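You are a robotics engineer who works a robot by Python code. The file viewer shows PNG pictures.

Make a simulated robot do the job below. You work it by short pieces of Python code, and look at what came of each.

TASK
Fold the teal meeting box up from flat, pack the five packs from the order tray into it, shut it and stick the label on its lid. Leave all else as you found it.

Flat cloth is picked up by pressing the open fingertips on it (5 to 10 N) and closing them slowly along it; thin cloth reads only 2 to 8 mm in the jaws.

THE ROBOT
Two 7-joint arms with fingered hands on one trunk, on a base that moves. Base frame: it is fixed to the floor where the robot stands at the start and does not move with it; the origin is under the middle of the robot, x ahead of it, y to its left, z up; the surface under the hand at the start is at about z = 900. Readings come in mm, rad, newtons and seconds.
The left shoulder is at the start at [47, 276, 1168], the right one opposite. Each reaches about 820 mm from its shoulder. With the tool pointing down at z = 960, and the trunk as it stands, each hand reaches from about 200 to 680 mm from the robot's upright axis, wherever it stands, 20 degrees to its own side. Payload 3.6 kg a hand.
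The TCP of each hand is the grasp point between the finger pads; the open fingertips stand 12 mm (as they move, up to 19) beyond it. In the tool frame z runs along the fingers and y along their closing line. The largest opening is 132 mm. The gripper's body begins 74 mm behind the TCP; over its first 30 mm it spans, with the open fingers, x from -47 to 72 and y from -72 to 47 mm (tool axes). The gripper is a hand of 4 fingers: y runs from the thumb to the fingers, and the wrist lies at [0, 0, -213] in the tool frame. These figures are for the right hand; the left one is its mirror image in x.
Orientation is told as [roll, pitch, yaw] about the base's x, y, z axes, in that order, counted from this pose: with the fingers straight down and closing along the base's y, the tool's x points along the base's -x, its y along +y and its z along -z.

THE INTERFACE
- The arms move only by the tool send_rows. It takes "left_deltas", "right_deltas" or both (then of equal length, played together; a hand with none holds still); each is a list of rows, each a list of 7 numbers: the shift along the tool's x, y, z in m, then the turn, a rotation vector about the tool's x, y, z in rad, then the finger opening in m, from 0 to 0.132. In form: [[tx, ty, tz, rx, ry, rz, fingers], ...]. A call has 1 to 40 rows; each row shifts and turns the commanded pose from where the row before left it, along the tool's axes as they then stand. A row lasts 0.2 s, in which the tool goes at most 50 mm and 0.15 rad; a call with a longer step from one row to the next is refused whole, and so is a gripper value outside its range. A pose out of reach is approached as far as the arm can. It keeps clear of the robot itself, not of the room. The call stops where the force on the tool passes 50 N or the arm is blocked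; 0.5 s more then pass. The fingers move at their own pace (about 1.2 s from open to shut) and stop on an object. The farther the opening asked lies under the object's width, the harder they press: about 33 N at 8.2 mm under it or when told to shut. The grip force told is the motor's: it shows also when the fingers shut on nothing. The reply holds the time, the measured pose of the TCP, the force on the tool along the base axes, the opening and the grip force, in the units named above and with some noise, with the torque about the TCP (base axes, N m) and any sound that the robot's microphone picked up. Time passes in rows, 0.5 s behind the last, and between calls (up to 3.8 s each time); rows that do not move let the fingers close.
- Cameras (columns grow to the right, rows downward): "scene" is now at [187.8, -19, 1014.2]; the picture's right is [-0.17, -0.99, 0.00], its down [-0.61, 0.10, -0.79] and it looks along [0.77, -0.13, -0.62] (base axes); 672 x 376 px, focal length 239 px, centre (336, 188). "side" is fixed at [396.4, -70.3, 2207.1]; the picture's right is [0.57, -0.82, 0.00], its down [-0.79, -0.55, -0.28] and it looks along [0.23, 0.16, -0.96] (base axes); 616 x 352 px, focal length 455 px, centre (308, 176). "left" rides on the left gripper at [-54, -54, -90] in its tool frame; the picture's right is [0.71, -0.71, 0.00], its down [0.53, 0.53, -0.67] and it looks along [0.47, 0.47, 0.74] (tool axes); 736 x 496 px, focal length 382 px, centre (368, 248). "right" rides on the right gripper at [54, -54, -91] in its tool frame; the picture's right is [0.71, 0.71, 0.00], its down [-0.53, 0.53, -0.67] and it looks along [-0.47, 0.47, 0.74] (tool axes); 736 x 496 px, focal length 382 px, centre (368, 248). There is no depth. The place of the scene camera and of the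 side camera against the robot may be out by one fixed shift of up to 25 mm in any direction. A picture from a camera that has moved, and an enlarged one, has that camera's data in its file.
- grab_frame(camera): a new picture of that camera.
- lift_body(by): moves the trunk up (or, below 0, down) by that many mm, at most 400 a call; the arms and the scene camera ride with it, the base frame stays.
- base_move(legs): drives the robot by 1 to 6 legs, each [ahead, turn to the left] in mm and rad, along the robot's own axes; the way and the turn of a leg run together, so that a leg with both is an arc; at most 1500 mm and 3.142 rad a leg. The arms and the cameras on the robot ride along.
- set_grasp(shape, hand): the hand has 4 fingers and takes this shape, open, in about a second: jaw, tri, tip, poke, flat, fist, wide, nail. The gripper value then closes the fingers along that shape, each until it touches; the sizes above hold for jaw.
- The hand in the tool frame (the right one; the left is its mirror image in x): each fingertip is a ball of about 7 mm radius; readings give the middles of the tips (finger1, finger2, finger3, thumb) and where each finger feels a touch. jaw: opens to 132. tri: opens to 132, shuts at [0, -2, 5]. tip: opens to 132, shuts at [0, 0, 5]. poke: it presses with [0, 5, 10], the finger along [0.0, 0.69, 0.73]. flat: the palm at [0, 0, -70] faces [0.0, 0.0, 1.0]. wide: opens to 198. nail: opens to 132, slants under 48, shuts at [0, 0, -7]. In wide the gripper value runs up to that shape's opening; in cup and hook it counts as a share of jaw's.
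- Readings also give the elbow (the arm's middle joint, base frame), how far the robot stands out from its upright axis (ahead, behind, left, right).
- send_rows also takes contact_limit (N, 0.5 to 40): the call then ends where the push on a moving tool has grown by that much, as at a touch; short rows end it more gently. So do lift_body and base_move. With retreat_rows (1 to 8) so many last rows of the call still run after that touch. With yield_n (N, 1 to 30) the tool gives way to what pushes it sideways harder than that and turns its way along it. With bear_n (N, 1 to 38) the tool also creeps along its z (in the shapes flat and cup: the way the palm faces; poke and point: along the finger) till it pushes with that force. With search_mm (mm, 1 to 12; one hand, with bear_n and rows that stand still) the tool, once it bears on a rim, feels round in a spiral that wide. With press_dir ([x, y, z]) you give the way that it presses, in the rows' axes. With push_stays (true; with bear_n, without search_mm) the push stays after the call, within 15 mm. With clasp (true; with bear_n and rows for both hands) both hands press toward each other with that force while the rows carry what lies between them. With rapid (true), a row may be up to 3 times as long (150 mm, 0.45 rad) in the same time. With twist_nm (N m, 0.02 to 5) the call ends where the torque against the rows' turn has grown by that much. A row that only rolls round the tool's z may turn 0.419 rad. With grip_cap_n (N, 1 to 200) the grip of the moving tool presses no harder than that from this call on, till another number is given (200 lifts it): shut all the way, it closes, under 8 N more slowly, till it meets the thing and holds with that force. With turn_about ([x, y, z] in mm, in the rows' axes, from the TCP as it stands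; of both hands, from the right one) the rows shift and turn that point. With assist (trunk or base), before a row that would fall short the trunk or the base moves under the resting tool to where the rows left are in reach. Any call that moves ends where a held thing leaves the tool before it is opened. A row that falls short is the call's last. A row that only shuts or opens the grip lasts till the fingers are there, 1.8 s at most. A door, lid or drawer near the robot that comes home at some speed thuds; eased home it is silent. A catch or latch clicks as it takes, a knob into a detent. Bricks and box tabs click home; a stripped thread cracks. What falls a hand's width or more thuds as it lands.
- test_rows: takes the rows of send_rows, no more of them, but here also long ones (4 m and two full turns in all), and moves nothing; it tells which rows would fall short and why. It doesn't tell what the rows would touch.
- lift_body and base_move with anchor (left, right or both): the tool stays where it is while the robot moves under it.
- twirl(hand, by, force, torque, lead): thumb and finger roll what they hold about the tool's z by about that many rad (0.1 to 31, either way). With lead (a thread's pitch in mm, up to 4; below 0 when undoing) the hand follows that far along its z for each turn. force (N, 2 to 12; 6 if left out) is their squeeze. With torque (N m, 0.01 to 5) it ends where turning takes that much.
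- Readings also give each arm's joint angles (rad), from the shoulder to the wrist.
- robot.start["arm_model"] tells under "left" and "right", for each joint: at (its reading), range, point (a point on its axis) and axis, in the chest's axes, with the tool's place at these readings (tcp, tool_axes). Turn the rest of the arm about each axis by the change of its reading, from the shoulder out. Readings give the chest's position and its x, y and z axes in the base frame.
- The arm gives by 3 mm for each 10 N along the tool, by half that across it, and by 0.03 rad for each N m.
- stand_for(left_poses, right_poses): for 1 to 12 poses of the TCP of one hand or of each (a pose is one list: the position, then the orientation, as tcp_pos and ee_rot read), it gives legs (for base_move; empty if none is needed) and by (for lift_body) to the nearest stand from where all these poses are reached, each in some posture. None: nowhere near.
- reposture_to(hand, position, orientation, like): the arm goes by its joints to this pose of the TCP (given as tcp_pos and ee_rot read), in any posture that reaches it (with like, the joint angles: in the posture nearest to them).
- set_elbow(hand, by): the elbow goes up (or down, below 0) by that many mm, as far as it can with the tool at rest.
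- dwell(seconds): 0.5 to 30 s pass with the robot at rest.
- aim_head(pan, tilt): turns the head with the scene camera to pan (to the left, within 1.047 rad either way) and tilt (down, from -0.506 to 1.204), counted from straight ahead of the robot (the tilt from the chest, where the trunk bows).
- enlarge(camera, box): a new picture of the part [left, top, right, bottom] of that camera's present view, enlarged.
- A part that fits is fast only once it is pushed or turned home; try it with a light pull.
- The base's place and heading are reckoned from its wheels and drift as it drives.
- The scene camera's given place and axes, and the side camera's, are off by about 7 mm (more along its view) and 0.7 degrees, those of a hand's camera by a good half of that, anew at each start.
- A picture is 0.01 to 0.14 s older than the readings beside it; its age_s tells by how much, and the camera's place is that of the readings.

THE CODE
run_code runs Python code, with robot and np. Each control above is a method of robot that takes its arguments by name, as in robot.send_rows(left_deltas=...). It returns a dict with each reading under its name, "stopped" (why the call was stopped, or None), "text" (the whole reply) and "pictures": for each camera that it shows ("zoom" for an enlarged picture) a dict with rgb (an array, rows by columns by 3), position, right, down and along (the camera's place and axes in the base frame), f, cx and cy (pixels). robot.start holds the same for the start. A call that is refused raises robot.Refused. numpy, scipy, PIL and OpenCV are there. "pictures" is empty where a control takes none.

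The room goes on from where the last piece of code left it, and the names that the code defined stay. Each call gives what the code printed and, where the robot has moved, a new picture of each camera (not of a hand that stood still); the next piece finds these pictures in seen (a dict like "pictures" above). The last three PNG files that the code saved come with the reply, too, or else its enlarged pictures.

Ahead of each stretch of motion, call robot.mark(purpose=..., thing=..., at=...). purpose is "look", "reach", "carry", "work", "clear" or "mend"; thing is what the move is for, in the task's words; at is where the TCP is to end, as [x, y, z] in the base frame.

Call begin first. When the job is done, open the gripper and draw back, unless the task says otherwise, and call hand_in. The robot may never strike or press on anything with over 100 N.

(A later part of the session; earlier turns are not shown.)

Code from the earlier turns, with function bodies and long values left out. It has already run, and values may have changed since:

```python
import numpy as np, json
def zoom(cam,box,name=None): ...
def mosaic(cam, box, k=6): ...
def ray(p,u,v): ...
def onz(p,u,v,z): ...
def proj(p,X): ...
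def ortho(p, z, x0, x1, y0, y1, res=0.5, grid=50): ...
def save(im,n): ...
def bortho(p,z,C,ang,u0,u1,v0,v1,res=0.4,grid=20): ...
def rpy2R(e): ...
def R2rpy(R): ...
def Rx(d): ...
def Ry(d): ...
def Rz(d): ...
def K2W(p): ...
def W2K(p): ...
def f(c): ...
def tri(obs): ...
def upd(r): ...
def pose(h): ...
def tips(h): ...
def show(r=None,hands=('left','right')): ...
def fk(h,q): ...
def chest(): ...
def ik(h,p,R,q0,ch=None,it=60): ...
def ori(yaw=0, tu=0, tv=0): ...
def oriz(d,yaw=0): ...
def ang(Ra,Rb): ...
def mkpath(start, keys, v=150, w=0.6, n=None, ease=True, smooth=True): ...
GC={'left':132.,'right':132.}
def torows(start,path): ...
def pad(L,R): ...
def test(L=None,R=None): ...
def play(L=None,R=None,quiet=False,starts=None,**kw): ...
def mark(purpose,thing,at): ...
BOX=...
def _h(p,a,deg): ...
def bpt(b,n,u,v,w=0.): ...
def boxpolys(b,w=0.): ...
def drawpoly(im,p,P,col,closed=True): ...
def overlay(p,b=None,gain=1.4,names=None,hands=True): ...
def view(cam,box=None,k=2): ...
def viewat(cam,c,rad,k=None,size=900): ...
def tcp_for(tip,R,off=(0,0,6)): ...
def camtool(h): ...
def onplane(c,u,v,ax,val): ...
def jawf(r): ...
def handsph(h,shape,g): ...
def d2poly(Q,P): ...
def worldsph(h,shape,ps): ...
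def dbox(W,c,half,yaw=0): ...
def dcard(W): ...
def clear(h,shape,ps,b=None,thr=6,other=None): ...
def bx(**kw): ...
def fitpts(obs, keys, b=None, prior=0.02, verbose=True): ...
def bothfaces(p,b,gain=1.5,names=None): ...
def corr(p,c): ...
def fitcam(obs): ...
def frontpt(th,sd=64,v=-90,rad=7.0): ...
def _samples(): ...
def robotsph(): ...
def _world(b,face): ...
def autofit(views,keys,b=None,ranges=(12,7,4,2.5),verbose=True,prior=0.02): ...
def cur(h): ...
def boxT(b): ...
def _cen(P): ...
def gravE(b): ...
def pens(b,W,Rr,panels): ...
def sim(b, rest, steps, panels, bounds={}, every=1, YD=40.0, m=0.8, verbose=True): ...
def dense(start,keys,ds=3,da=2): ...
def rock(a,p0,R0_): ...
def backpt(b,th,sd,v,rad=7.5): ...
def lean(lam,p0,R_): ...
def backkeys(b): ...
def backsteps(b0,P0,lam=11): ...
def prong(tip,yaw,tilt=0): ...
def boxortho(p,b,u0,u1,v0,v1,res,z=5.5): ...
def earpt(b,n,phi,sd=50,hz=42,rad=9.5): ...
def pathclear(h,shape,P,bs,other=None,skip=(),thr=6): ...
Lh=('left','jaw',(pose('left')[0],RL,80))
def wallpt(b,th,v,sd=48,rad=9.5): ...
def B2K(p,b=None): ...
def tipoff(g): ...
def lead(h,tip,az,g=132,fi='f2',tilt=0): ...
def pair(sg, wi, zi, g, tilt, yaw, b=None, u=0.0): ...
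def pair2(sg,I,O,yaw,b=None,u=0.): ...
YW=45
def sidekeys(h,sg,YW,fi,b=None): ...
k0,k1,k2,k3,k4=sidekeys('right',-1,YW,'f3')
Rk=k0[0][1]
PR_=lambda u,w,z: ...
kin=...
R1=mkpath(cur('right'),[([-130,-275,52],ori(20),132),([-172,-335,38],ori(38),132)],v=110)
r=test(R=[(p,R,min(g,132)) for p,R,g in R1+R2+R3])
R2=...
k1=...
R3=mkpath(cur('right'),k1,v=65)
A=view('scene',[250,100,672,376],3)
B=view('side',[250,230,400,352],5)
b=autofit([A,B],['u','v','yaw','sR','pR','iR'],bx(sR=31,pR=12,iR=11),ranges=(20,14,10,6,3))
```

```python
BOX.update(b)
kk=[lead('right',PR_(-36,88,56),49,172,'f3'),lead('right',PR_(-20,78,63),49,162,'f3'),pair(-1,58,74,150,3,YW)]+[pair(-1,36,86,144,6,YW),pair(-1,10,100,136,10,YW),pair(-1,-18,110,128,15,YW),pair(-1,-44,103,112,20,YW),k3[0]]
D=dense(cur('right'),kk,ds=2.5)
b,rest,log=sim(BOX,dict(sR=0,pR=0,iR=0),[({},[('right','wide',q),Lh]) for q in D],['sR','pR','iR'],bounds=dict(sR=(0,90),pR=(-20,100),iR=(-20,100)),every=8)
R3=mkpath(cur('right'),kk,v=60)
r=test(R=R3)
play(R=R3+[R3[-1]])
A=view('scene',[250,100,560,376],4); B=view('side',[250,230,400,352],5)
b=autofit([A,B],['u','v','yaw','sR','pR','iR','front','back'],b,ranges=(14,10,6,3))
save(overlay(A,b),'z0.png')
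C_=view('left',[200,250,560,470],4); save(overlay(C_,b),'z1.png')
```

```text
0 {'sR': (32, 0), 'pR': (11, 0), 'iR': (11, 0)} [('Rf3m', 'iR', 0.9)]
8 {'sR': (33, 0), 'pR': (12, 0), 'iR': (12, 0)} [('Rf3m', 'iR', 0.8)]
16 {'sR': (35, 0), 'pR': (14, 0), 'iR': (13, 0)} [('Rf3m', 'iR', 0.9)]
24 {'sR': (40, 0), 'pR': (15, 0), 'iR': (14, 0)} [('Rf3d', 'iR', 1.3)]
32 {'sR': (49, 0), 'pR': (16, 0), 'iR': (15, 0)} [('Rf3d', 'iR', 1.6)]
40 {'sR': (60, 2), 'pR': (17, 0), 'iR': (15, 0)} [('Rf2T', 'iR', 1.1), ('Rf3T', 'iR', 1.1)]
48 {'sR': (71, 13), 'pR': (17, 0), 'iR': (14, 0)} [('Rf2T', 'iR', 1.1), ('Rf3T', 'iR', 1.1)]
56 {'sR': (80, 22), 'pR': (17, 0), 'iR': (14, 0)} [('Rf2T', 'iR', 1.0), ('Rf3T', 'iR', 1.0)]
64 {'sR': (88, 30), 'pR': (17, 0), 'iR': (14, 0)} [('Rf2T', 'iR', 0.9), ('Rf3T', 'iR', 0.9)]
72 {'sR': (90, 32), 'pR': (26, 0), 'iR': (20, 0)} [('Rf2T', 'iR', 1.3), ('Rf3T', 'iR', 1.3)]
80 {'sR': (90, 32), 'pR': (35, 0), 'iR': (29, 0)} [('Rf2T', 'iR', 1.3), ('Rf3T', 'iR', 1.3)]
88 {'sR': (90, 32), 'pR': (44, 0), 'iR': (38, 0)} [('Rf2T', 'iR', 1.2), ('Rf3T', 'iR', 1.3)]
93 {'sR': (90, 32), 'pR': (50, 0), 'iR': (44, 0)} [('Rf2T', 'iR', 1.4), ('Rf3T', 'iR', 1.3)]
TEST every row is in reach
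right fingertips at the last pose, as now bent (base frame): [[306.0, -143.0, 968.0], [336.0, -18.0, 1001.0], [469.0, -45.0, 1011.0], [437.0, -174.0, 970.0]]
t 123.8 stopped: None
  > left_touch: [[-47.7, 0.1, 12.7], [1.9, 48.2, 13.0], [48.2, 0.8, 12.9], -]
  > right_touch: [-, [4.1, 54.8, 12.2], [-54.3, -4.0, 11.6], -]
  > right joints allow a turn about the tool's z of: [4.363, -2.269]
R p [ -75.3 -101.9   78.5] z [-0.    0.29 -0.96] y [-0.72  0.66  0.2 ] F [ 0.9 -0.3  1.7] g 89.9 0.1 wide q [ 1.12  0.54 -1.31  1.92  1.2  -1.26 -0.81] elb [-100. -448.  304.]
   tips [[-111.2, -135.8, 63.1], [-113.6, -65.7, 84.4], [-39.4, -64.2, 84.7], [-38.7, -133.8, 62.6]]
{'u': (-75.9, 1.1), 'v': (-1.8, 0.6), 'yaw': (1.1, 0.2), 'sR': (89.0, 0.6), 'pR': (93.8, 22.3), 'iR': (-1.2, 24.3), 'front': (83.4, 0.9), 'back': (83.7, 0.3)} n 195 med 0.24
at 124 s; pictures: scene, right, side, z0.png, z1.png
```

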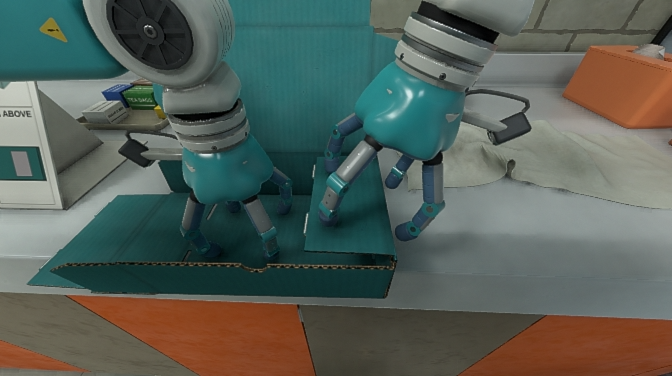

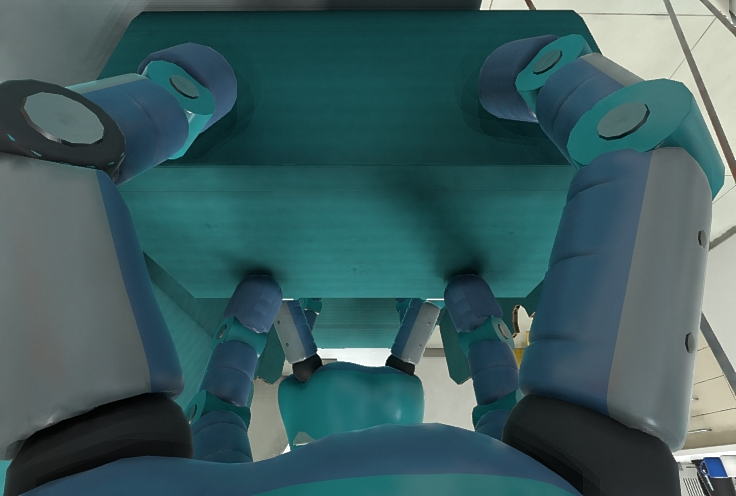

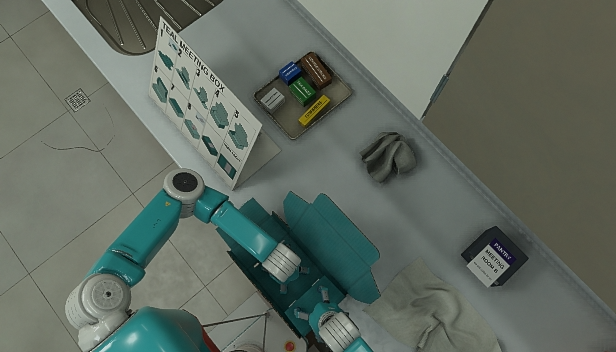

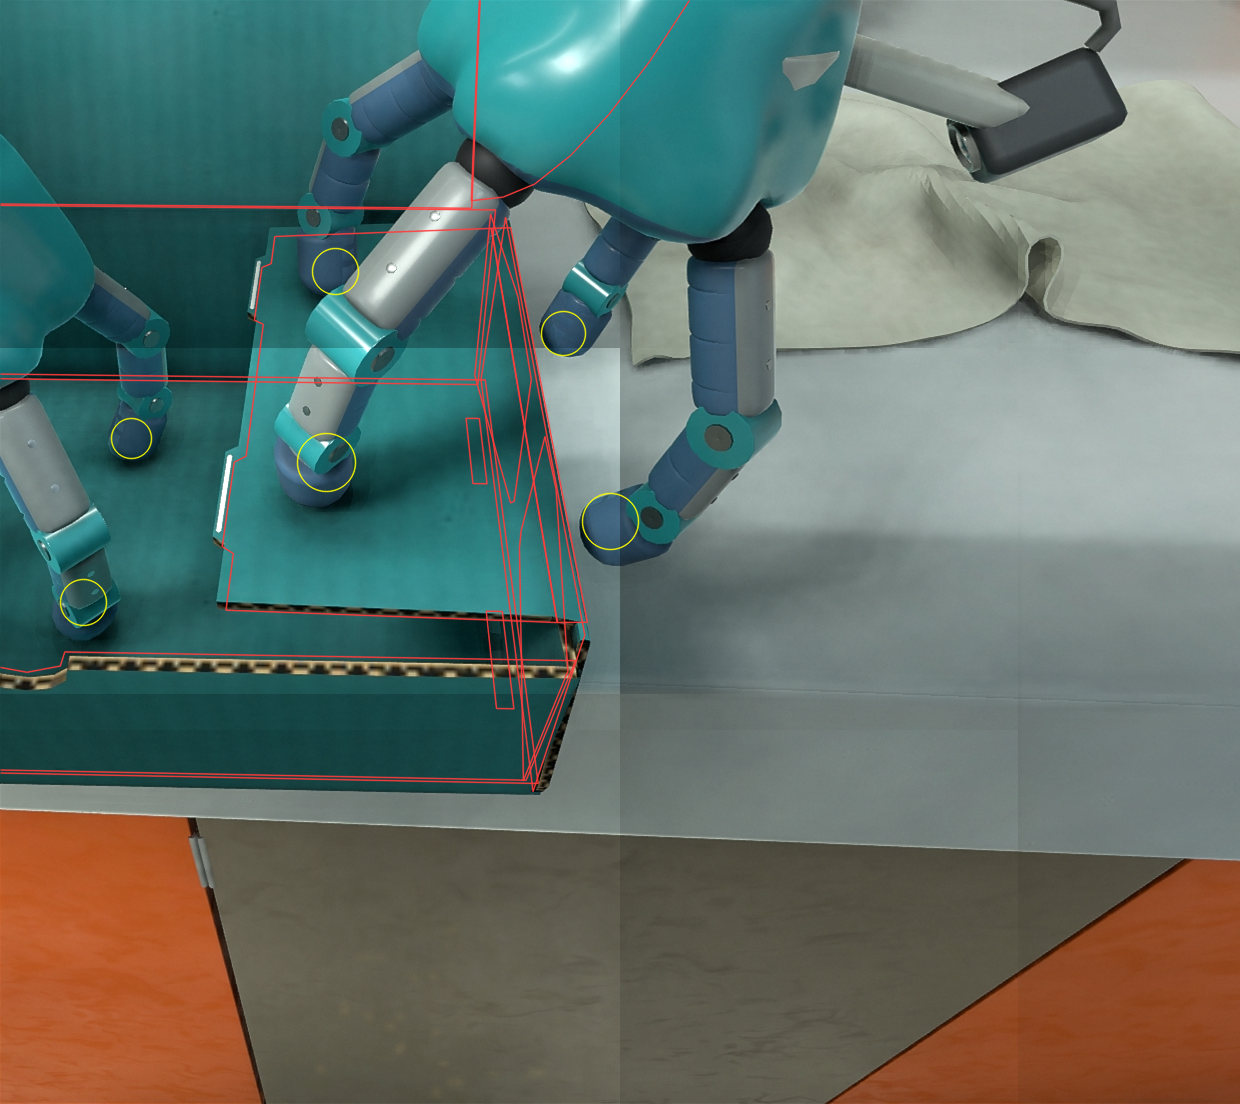

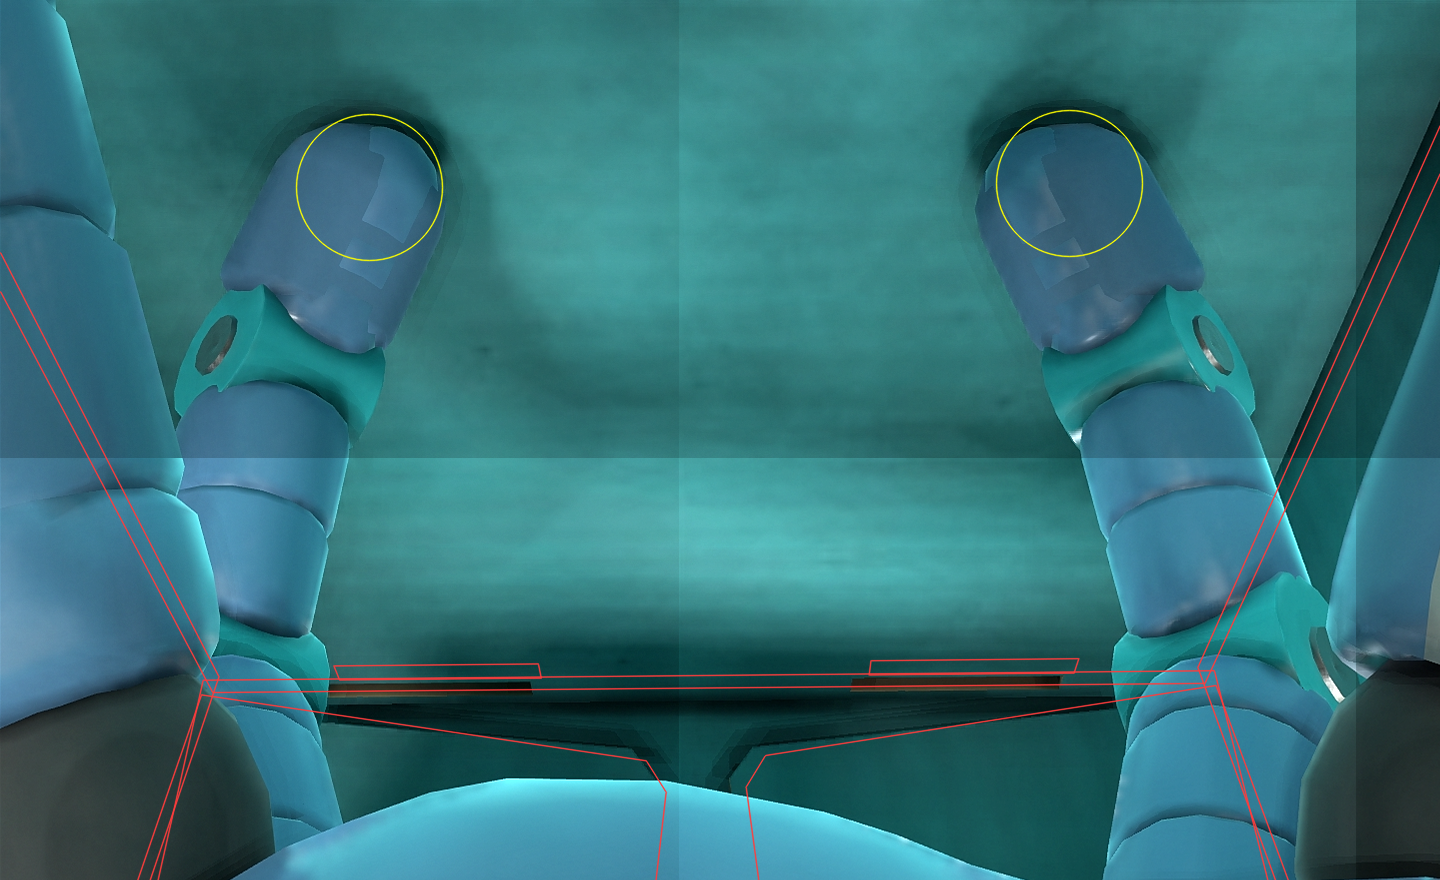

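```python
BOX.update(sR=89,pR=80,iR=12)
R3=mkpath(cur('right'),k3[1:],v=30,w=0.3)
play(R=R3+[R3[-1]],contact_limit=15,grip_cap_n=14)
A=view('scene',[250,100,480,330],5); save(overlay(A,bx(sR=90,pR=90,iR=72)),'z0.png')
C_=view('left',[200,300,560,470],4); save(overlay(C_,False),'z1.png')
```

```text
t 126.5 stopped: stopped in row 10 (right hand): the force on the tool changed by as much as was asked; the commanded pose now lies on the row's line, as far along as the tool got
  > left_touch: [[-47.6, -0.2, 12.6], [-0.8, 48.1, 13.3], [47.8, 0.2, 12.7], -]
  > right_touch: [[20.9, 2.6, 1.8], [3.7, 16.6, 7.8], [-17.1, -4.7, 8.6], [-3.0, -20.6, 1.7]]
  > right joints allow a turn about the tool's z of: [4.189, -2.269]
  > stopped in row 10 (right hand): the force on the tool changed by as much as was asked; the commanded pose now lies on the row's line, as far along as the tool got
R p [ -75.3 -110.7   40.8] z [ 0.  0. -1.] y [-0.72  0.69 -0.  ] F [-2.2 -2.9  3.7] g 45.4 14.3 wide q [ 1.2   0.38 -1.43  1.75  1.21 -1.44 -0.76] elb [ -90. -395.  306.]
   tips [[-91.4, -127.6, 38.4], [-89.6, -96.2, 39.4], [-61.3, -95.8, 40.0], [-57.4, -126.7, 38.1]]
at 126 s; pictures: scene, right, side, z0.png, z1.png
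```

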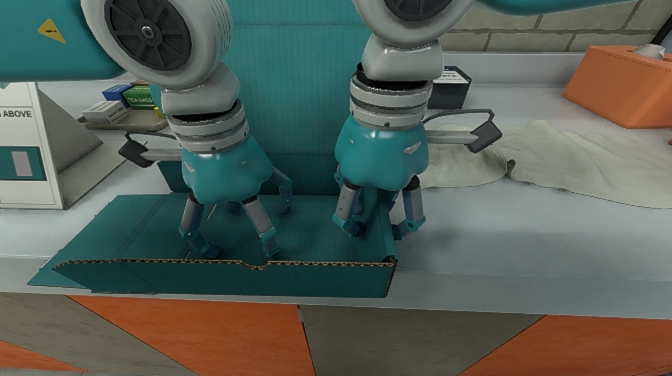

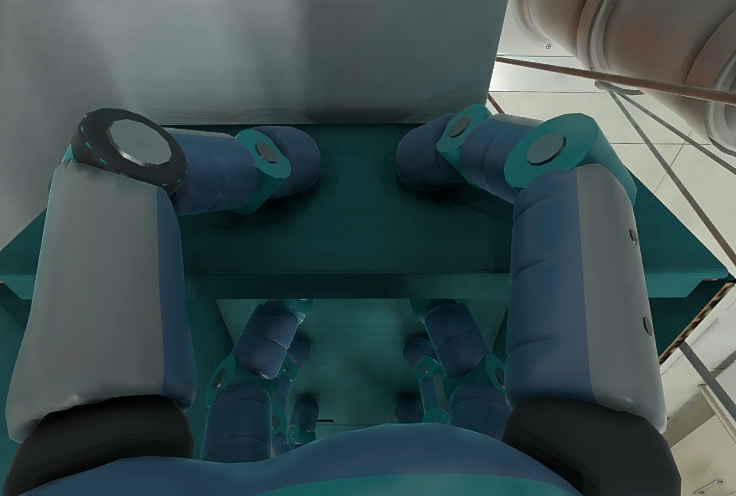

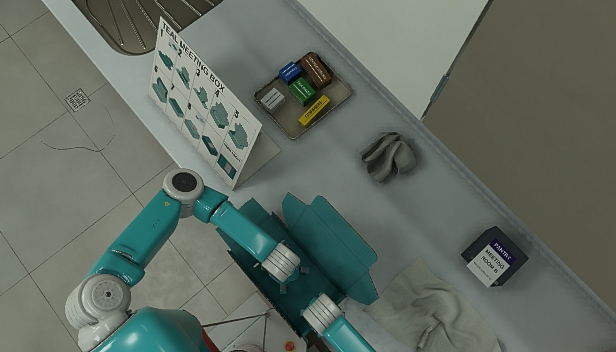

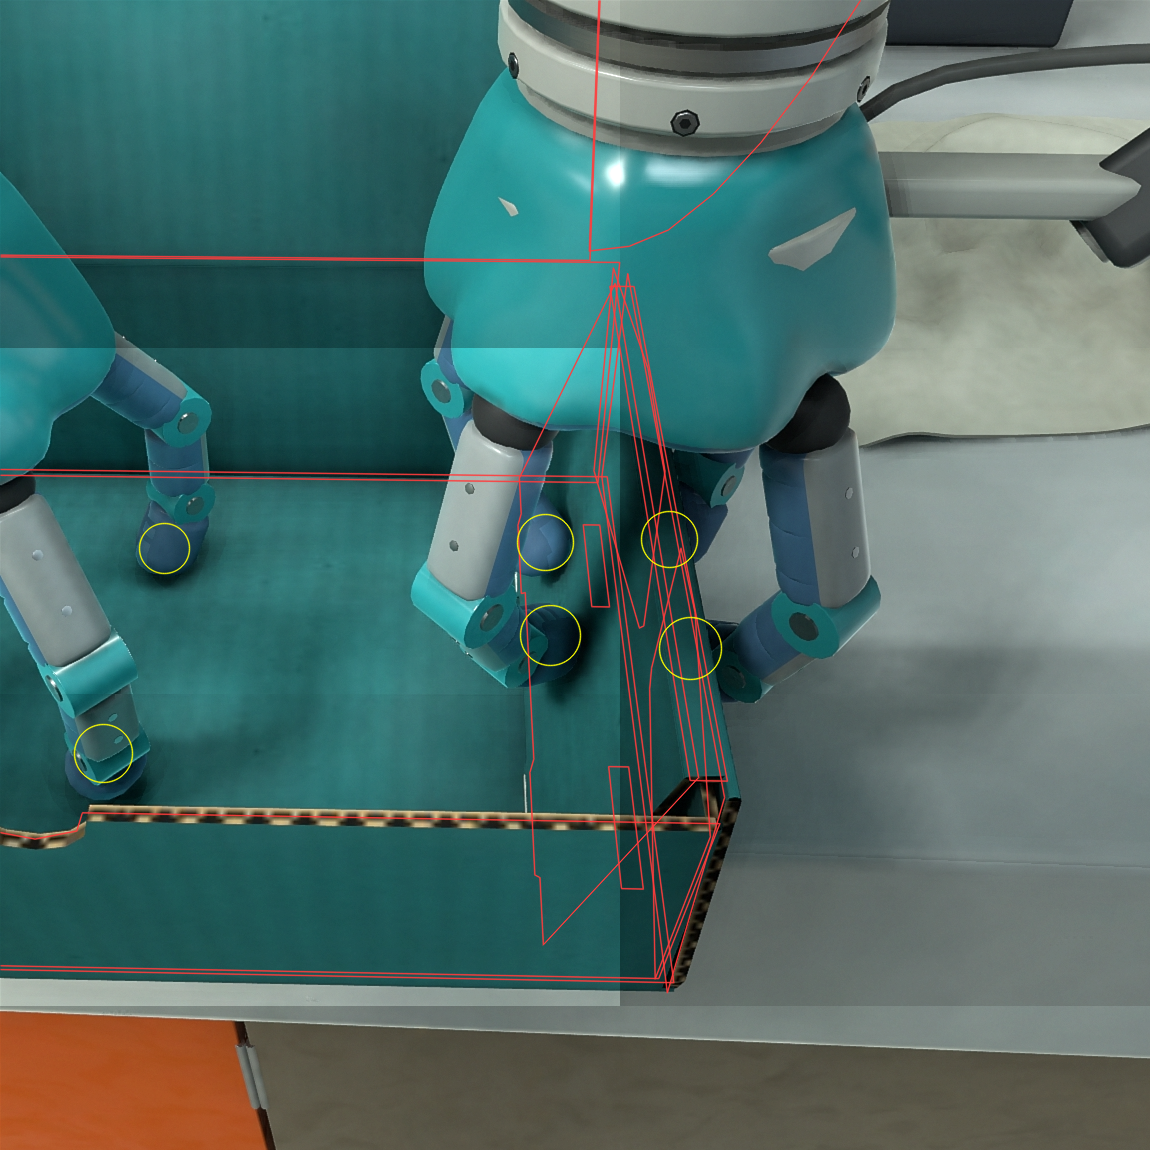

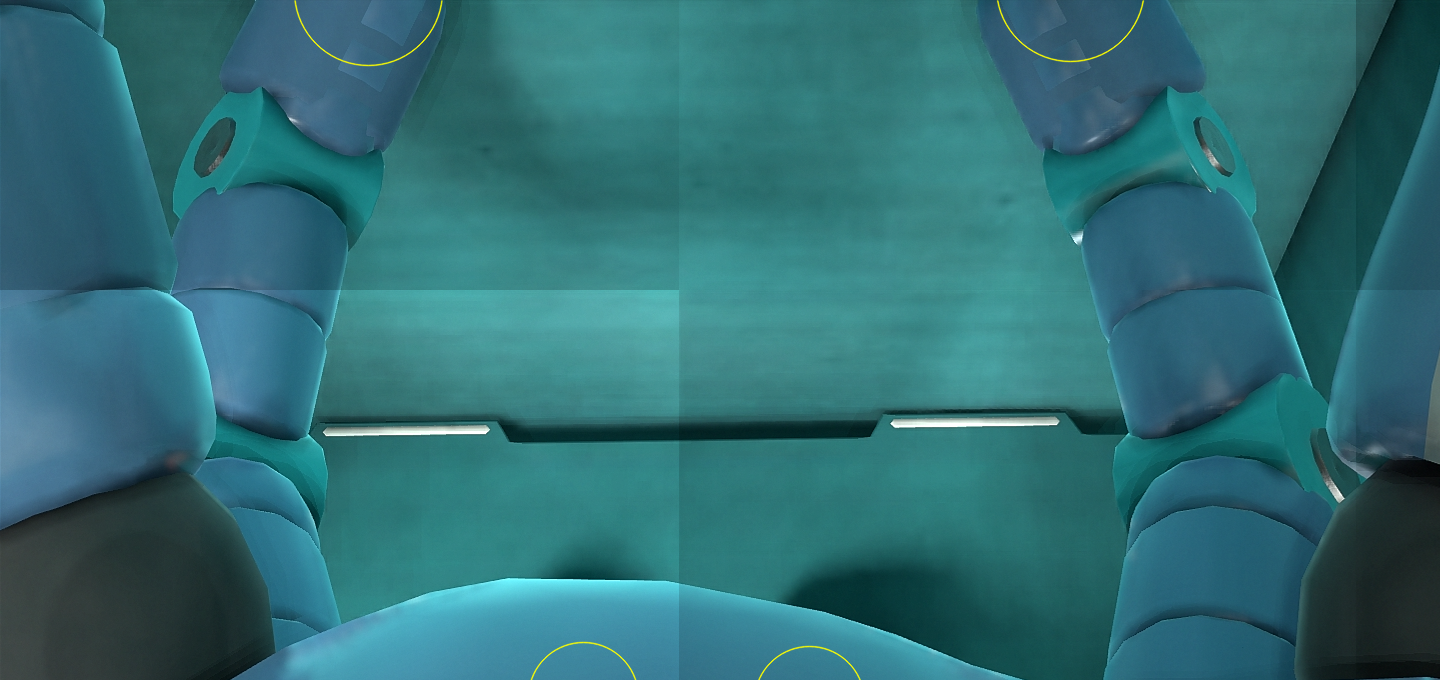

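```python
qa=pair2(-1,(-33,36),(10,36),YW); qb=pair2(-1,(-36,21),(10,21),YW)
qc=(pair2(-1,(-24,20),(8,20),YW)[0],qb[1],20); qd=(pair2(-1,(-17,20),(8,20),YW)[0],qb[1],0)
R3=mkpath(cur('right'),[qa,qb],v=30)
play(R=R3,quiet=True)
R4=mkpath(R3[-1],[qc,qd],n=5)
play(R=R4+[R4[-1]]*3,grip_cap_n=28)
A=view('scene',[250,100,480,330],5); save(overlay(A,bx(sR=90,pR=90,iR=90)),'z0.png')
C_=view('left',[200,300,560,470],4); save(overlay(C_,False),'z1.png')
```

```text
t 129.8 stopped: None
  > left_touch: [[-49.4, -0.8, 12.7], [-0.4, 47.8, 12.8], [48.1, 0.1, 12.9], -]
  > right_touch: [[17.2, 2.9, 6.1], [1.5, 2.4, 2.4], [-3.0, -3.3, 1.5], [-2.8, -16.2, 0.6]]
  > right joints allow a turn about the tool's z of: [4.189, -2.269]
R p [ -74.9 -112.2   25.3] z [-0.  0. -1.] y [-0.73  0.69  0.  ] F [-1.1  3.   6.2] g 35.1 28.4 wide q [ 1.18  0.38 -1.45  1.73  1.18 -1.41 -0.78] elb [ -91. -397.  294.]
   tips [[-87.5, -125.8, 23.0], [-80.3, -108.0, 28.3], [-70.4, -107.1, 28.5], [-62.1, -124.4, 24.2]]
at 130 s; pictures: scene, right, side, z0.png, z1.png
```

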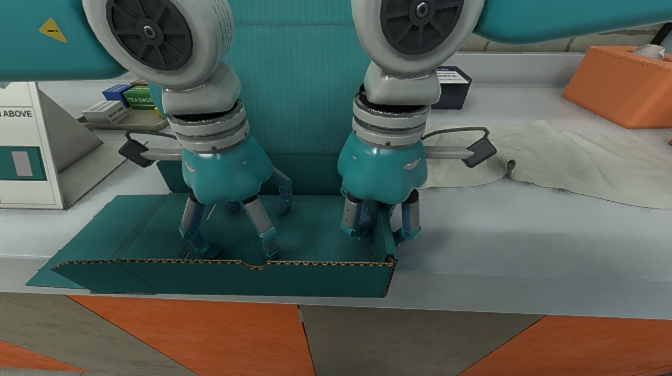

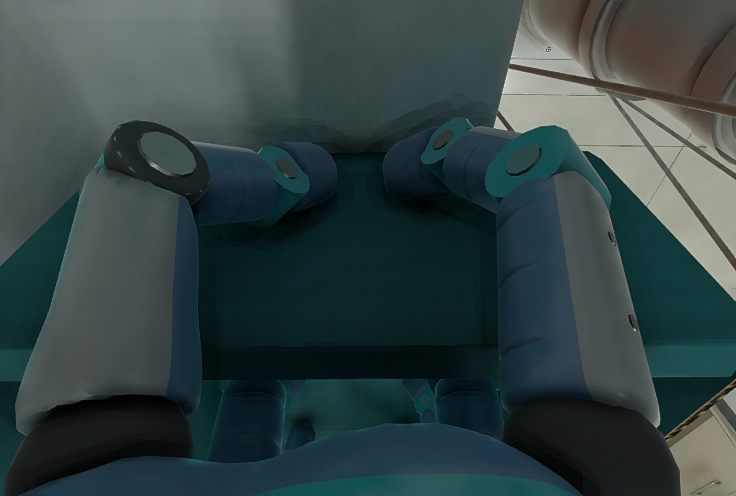

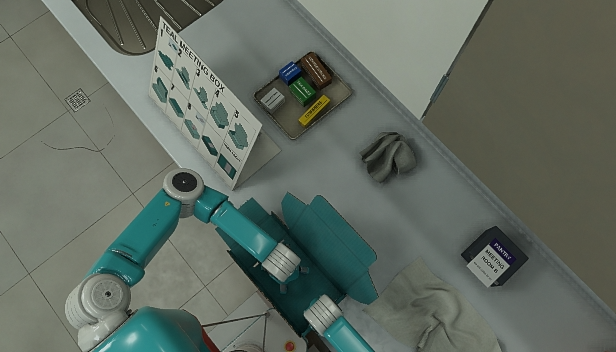

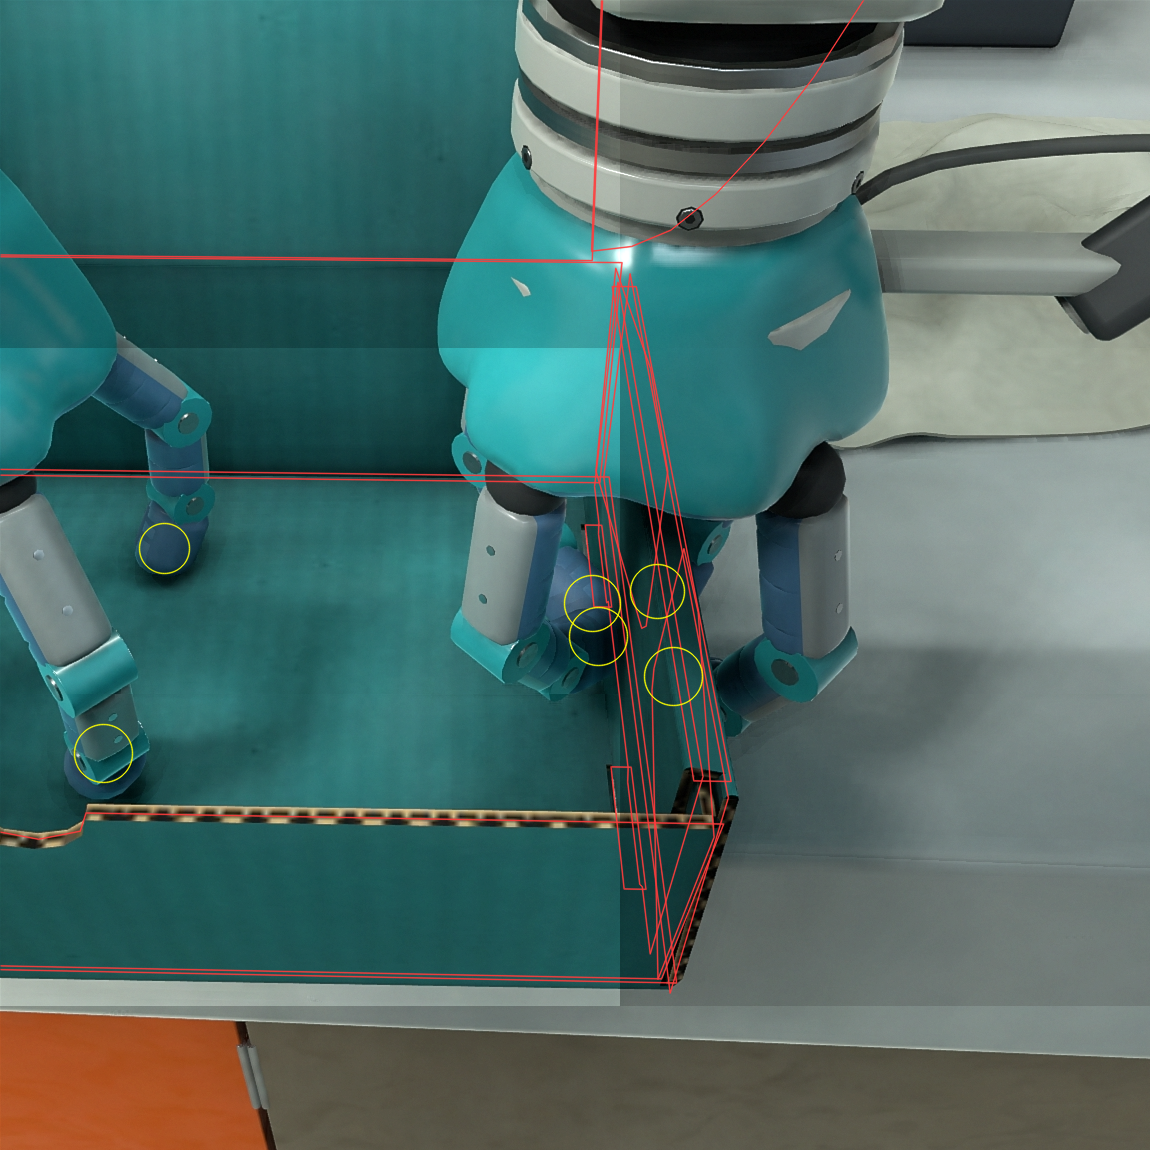

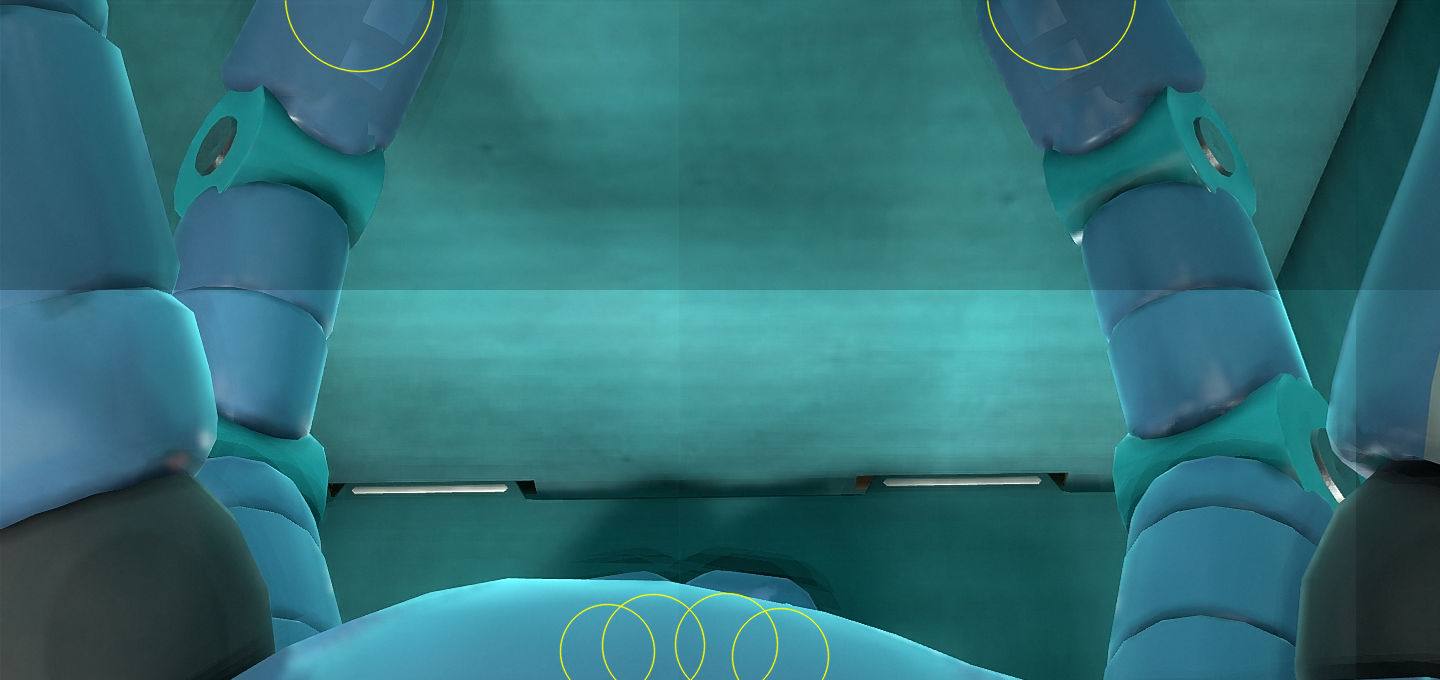

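```python
p,R,g=cur('right')
R4=[(p+[0,-1.5,0],R,0),(p+[0,-3,0],R,0),(p+[0,-4,-1.5],R,0),(p+[0,-4,-3],R,0),(p+[0,-4,-4],R,0),(p+[0,-4,-4],R,0)]
r=play(R=R4)
A=view('scene',[330,180,420,300],9); save(overlay(A,False,hands=False),'z0.png')
C_=view('left',[260,390,500,460],6); save(overlay(C_,False,hands=False),'z1.png')
```

```text
t 131.1 stopped: None
  > left_touch: [[-47.4, 0.1, 12.9], [-0.5, 47.8, 12.9], [48.0, -0.1, 12.8], -]
  > right_touch: [[17.2, 3.8, 6.5], [2.6, 3.1, 1.6], [-2.5, -2.7, 2.0], [-2.1, -16.6, 0.8]]
  > right joints allow a turn about the tool's z of: [4.363, -2.269]
R p [ -75.  -112.5   25.4] z [ 0.    0.01 -1.  ] y [-0.72  0.69  0.  ] F [ 0.5  7.6 10.4] g 34.5 27.9 wide q [ 1.17  0.38 -1.44  1.73  1.18 -1.41 -0.78] elb [ -92. -403.  297.]
   tips [[-87.6, -126.0, 23.0], [-80.5, -108.3, 28.4], [-70.5, -107.4, 28.6], [-62.3, -124.6, 24.3]]
at 131 s; pictures: scene, side, z0.png, z1.png
```

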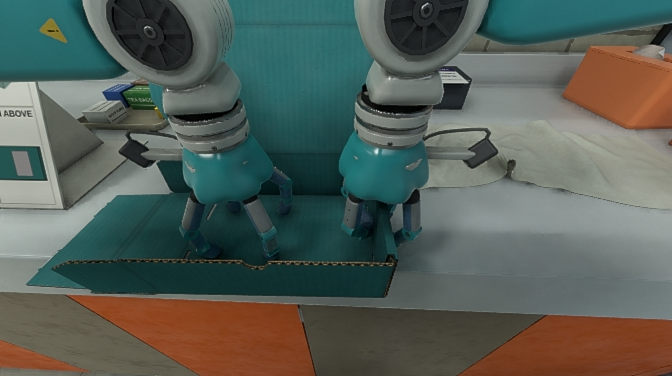

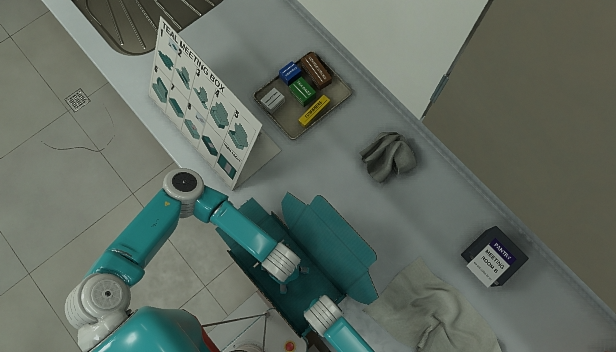

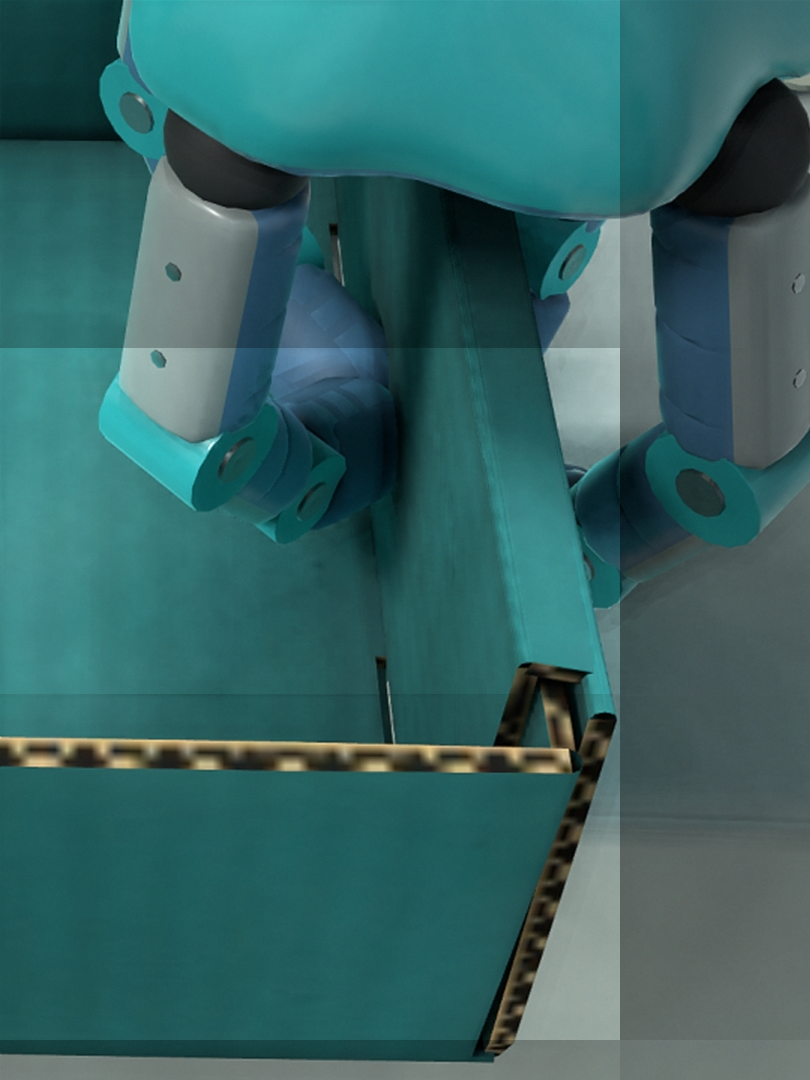

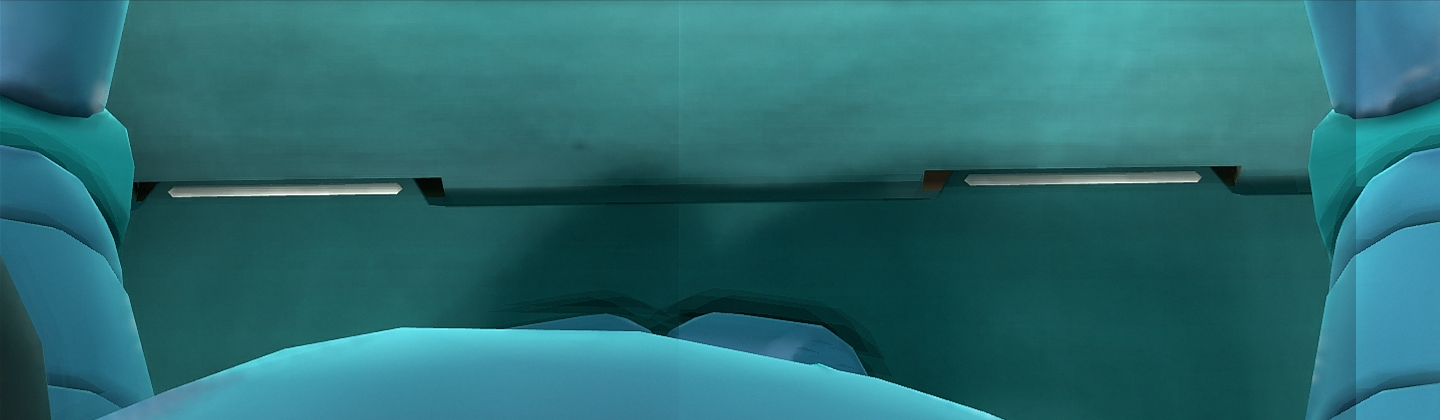

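```python
p,R,g=cur('right'); print(p)
pm=pose('right')[0]; RY=Rz(BOX['yaw'])@ori(45)
R4=mkpath(cur('right'),[(pm+[0,-1,0],Ry(7)@RY,0),(pm+[0,-1,0],Ry(20)@RY,0)],w=0.3)
r=play(R=R4,grip_cap_n=20,contact_limit=25)
A=view('scene',[300,120,480,300],6); save(overlay(A,False,hands=False),'z0.png')
C_=view('left',[260,390,500,460],6); save(overlay(C_,False,hands=False),'z1.png')
```

```text
[ -75.08 -113.63   22.29]
t 133.1 stopped: None
  > left_touch: [[-47.6, -0.4, 12.9], [0.0, 48.5, 12.5], [47.7, -0.2, 12.9], -]
  > right_touch: [[15.1, 3.0, 6.1], [3.3, 5.2, 4.6], [-3.8, -3.0, 2.7], [-2.9, -14.7, 1.4]]
  > right joints allow a turn about the tool's z of: [4.014, -1.92]
R p [ -74.1 -112.9   26.9] z [-0.34 -0.   -0.94] y [-0.68  0.69  0.24] F [0.5 7.6 5.6] g 33.5 19.6 wide q [ 1.15  0.32 -1.35  1.43  1.52 -1.5  -1.09] elb [ -94. -383.  286.]
   tips [[-87.4, -125.0, 27.9], [-79.1, -107.3, 29.5], [-68.6, -106.6, 26.6], [-62.3, -124.1, 21.5]]
at 133 s; pictures: scene, right, side, z0.png, z1.png
```

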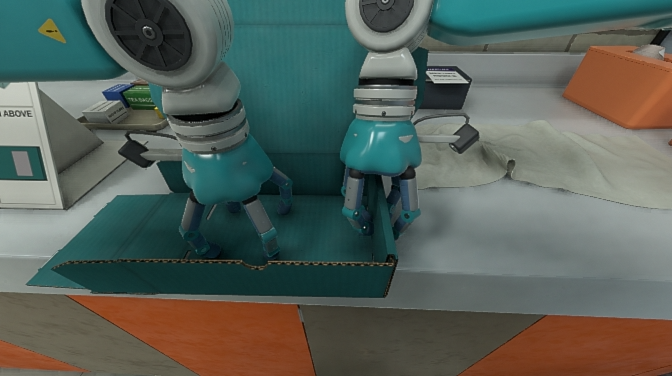

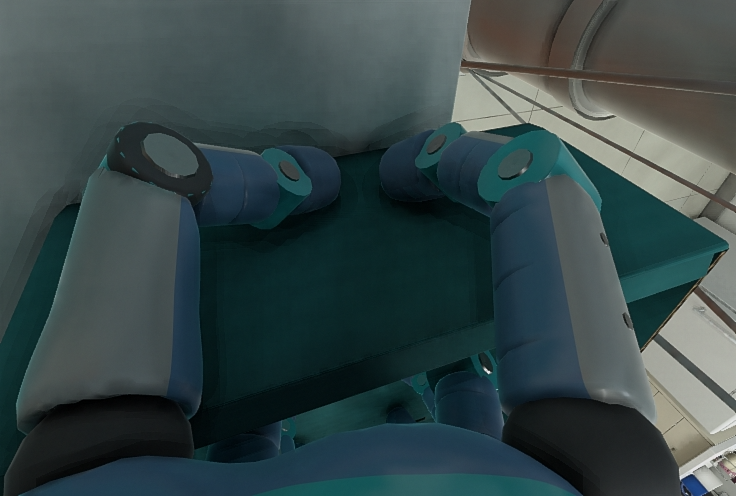

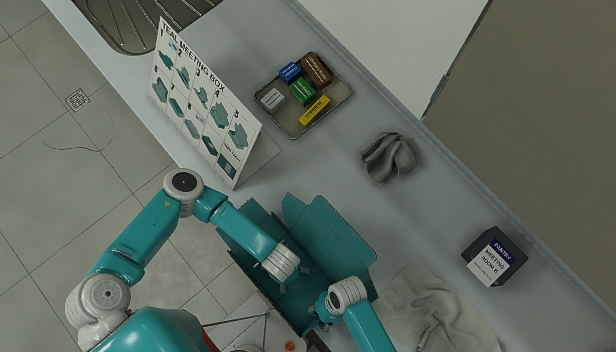

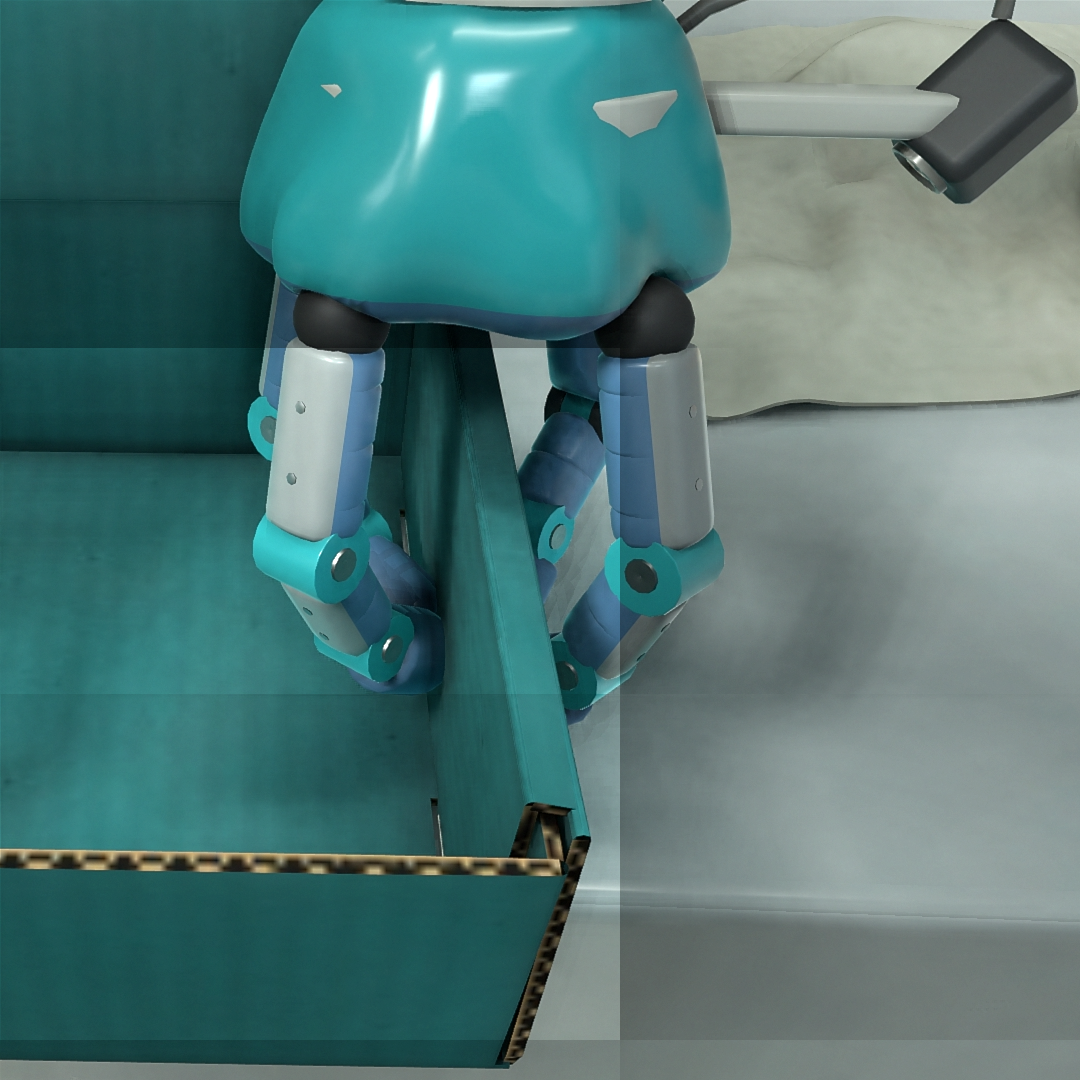

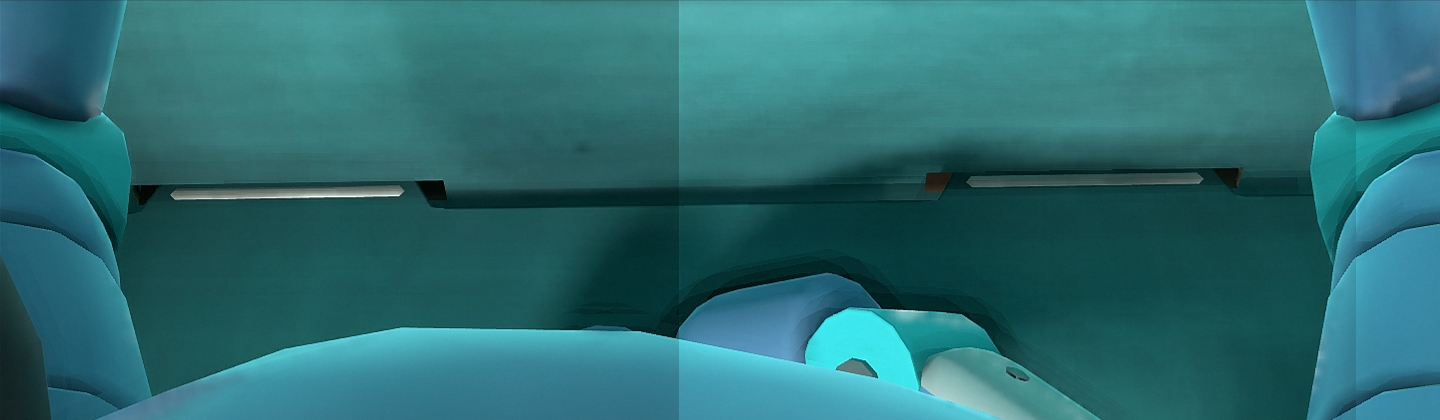

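```python
p,R,g=cur('right')
pd=(R.T@np.array([0,0,-1.])).tolist()
r=play(R=[(p+[0,0,-1],R,0),(p+[0,0.5,-2],R,0)]+[(p+[0,0.5,-2],R,0)]*4,bear_n=28,press_dir=pd,grip_cap_n=14)
print(r['text'][-300:])
A=view('scene',[300,120,480,300],6); save(overlay(A,False,hands=False),'z0.png')
C_=view('left',[260,390,500,460],6); save(overlay(C_,False,hands=False),'z1.png')
```

```text
t 134.5 stopped: None
  > left_touch: [[-47.8, -1.5, 13.6], [0.5, 48.6, 13.3], [47.3, -0.2, 13.2], -]
  > right_touch: [[13.5, 3.0, 3.4], [3.3, 6.3, 3.2], [-5.7, -3.6, 3.1], [-3.1, -14.0, 0.3]]
  > right joints allow a turn about the tool's z of: [4.189, -1.745]
  > heard: click, click
R p [ -72.9 -114.5   21.2] z [-0.34 -0.01 -0.94] y [-0.68  0.69  0.24] F [-0.2  1.5 25.4] g 34.0 13.8 wide q [ 1.14  0.31 -1.35  1.4   1.52 -1.5  -1.1 ] elb [ -98. -378.  284.]
   tips [[-85.1, -127.4, 23.8], [-78.8, -108.1, 24.8], [-66.8, -108.0, 20.1], [-61.5, -125.8, 17.6]]
nk travel left (down, up): [-574.0, 101.0]
robot x, y, heading: [49.1, 5.9, -0.244]
stands out: [476.0, 259.0, 468.0, 361.0]
chest position: [51.2, 4.8, 1297.1]
chest axes: [[0.971, -0.2391, -0.0012], [0.2391, 0.971, 0.0001], [0.0012, -0.0004, 1.0]]
head pan, tilt: [0.051, 0.719]
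heard: click, click
at 135 s; pictures: scene, right, side, z0.png, z1.png
```

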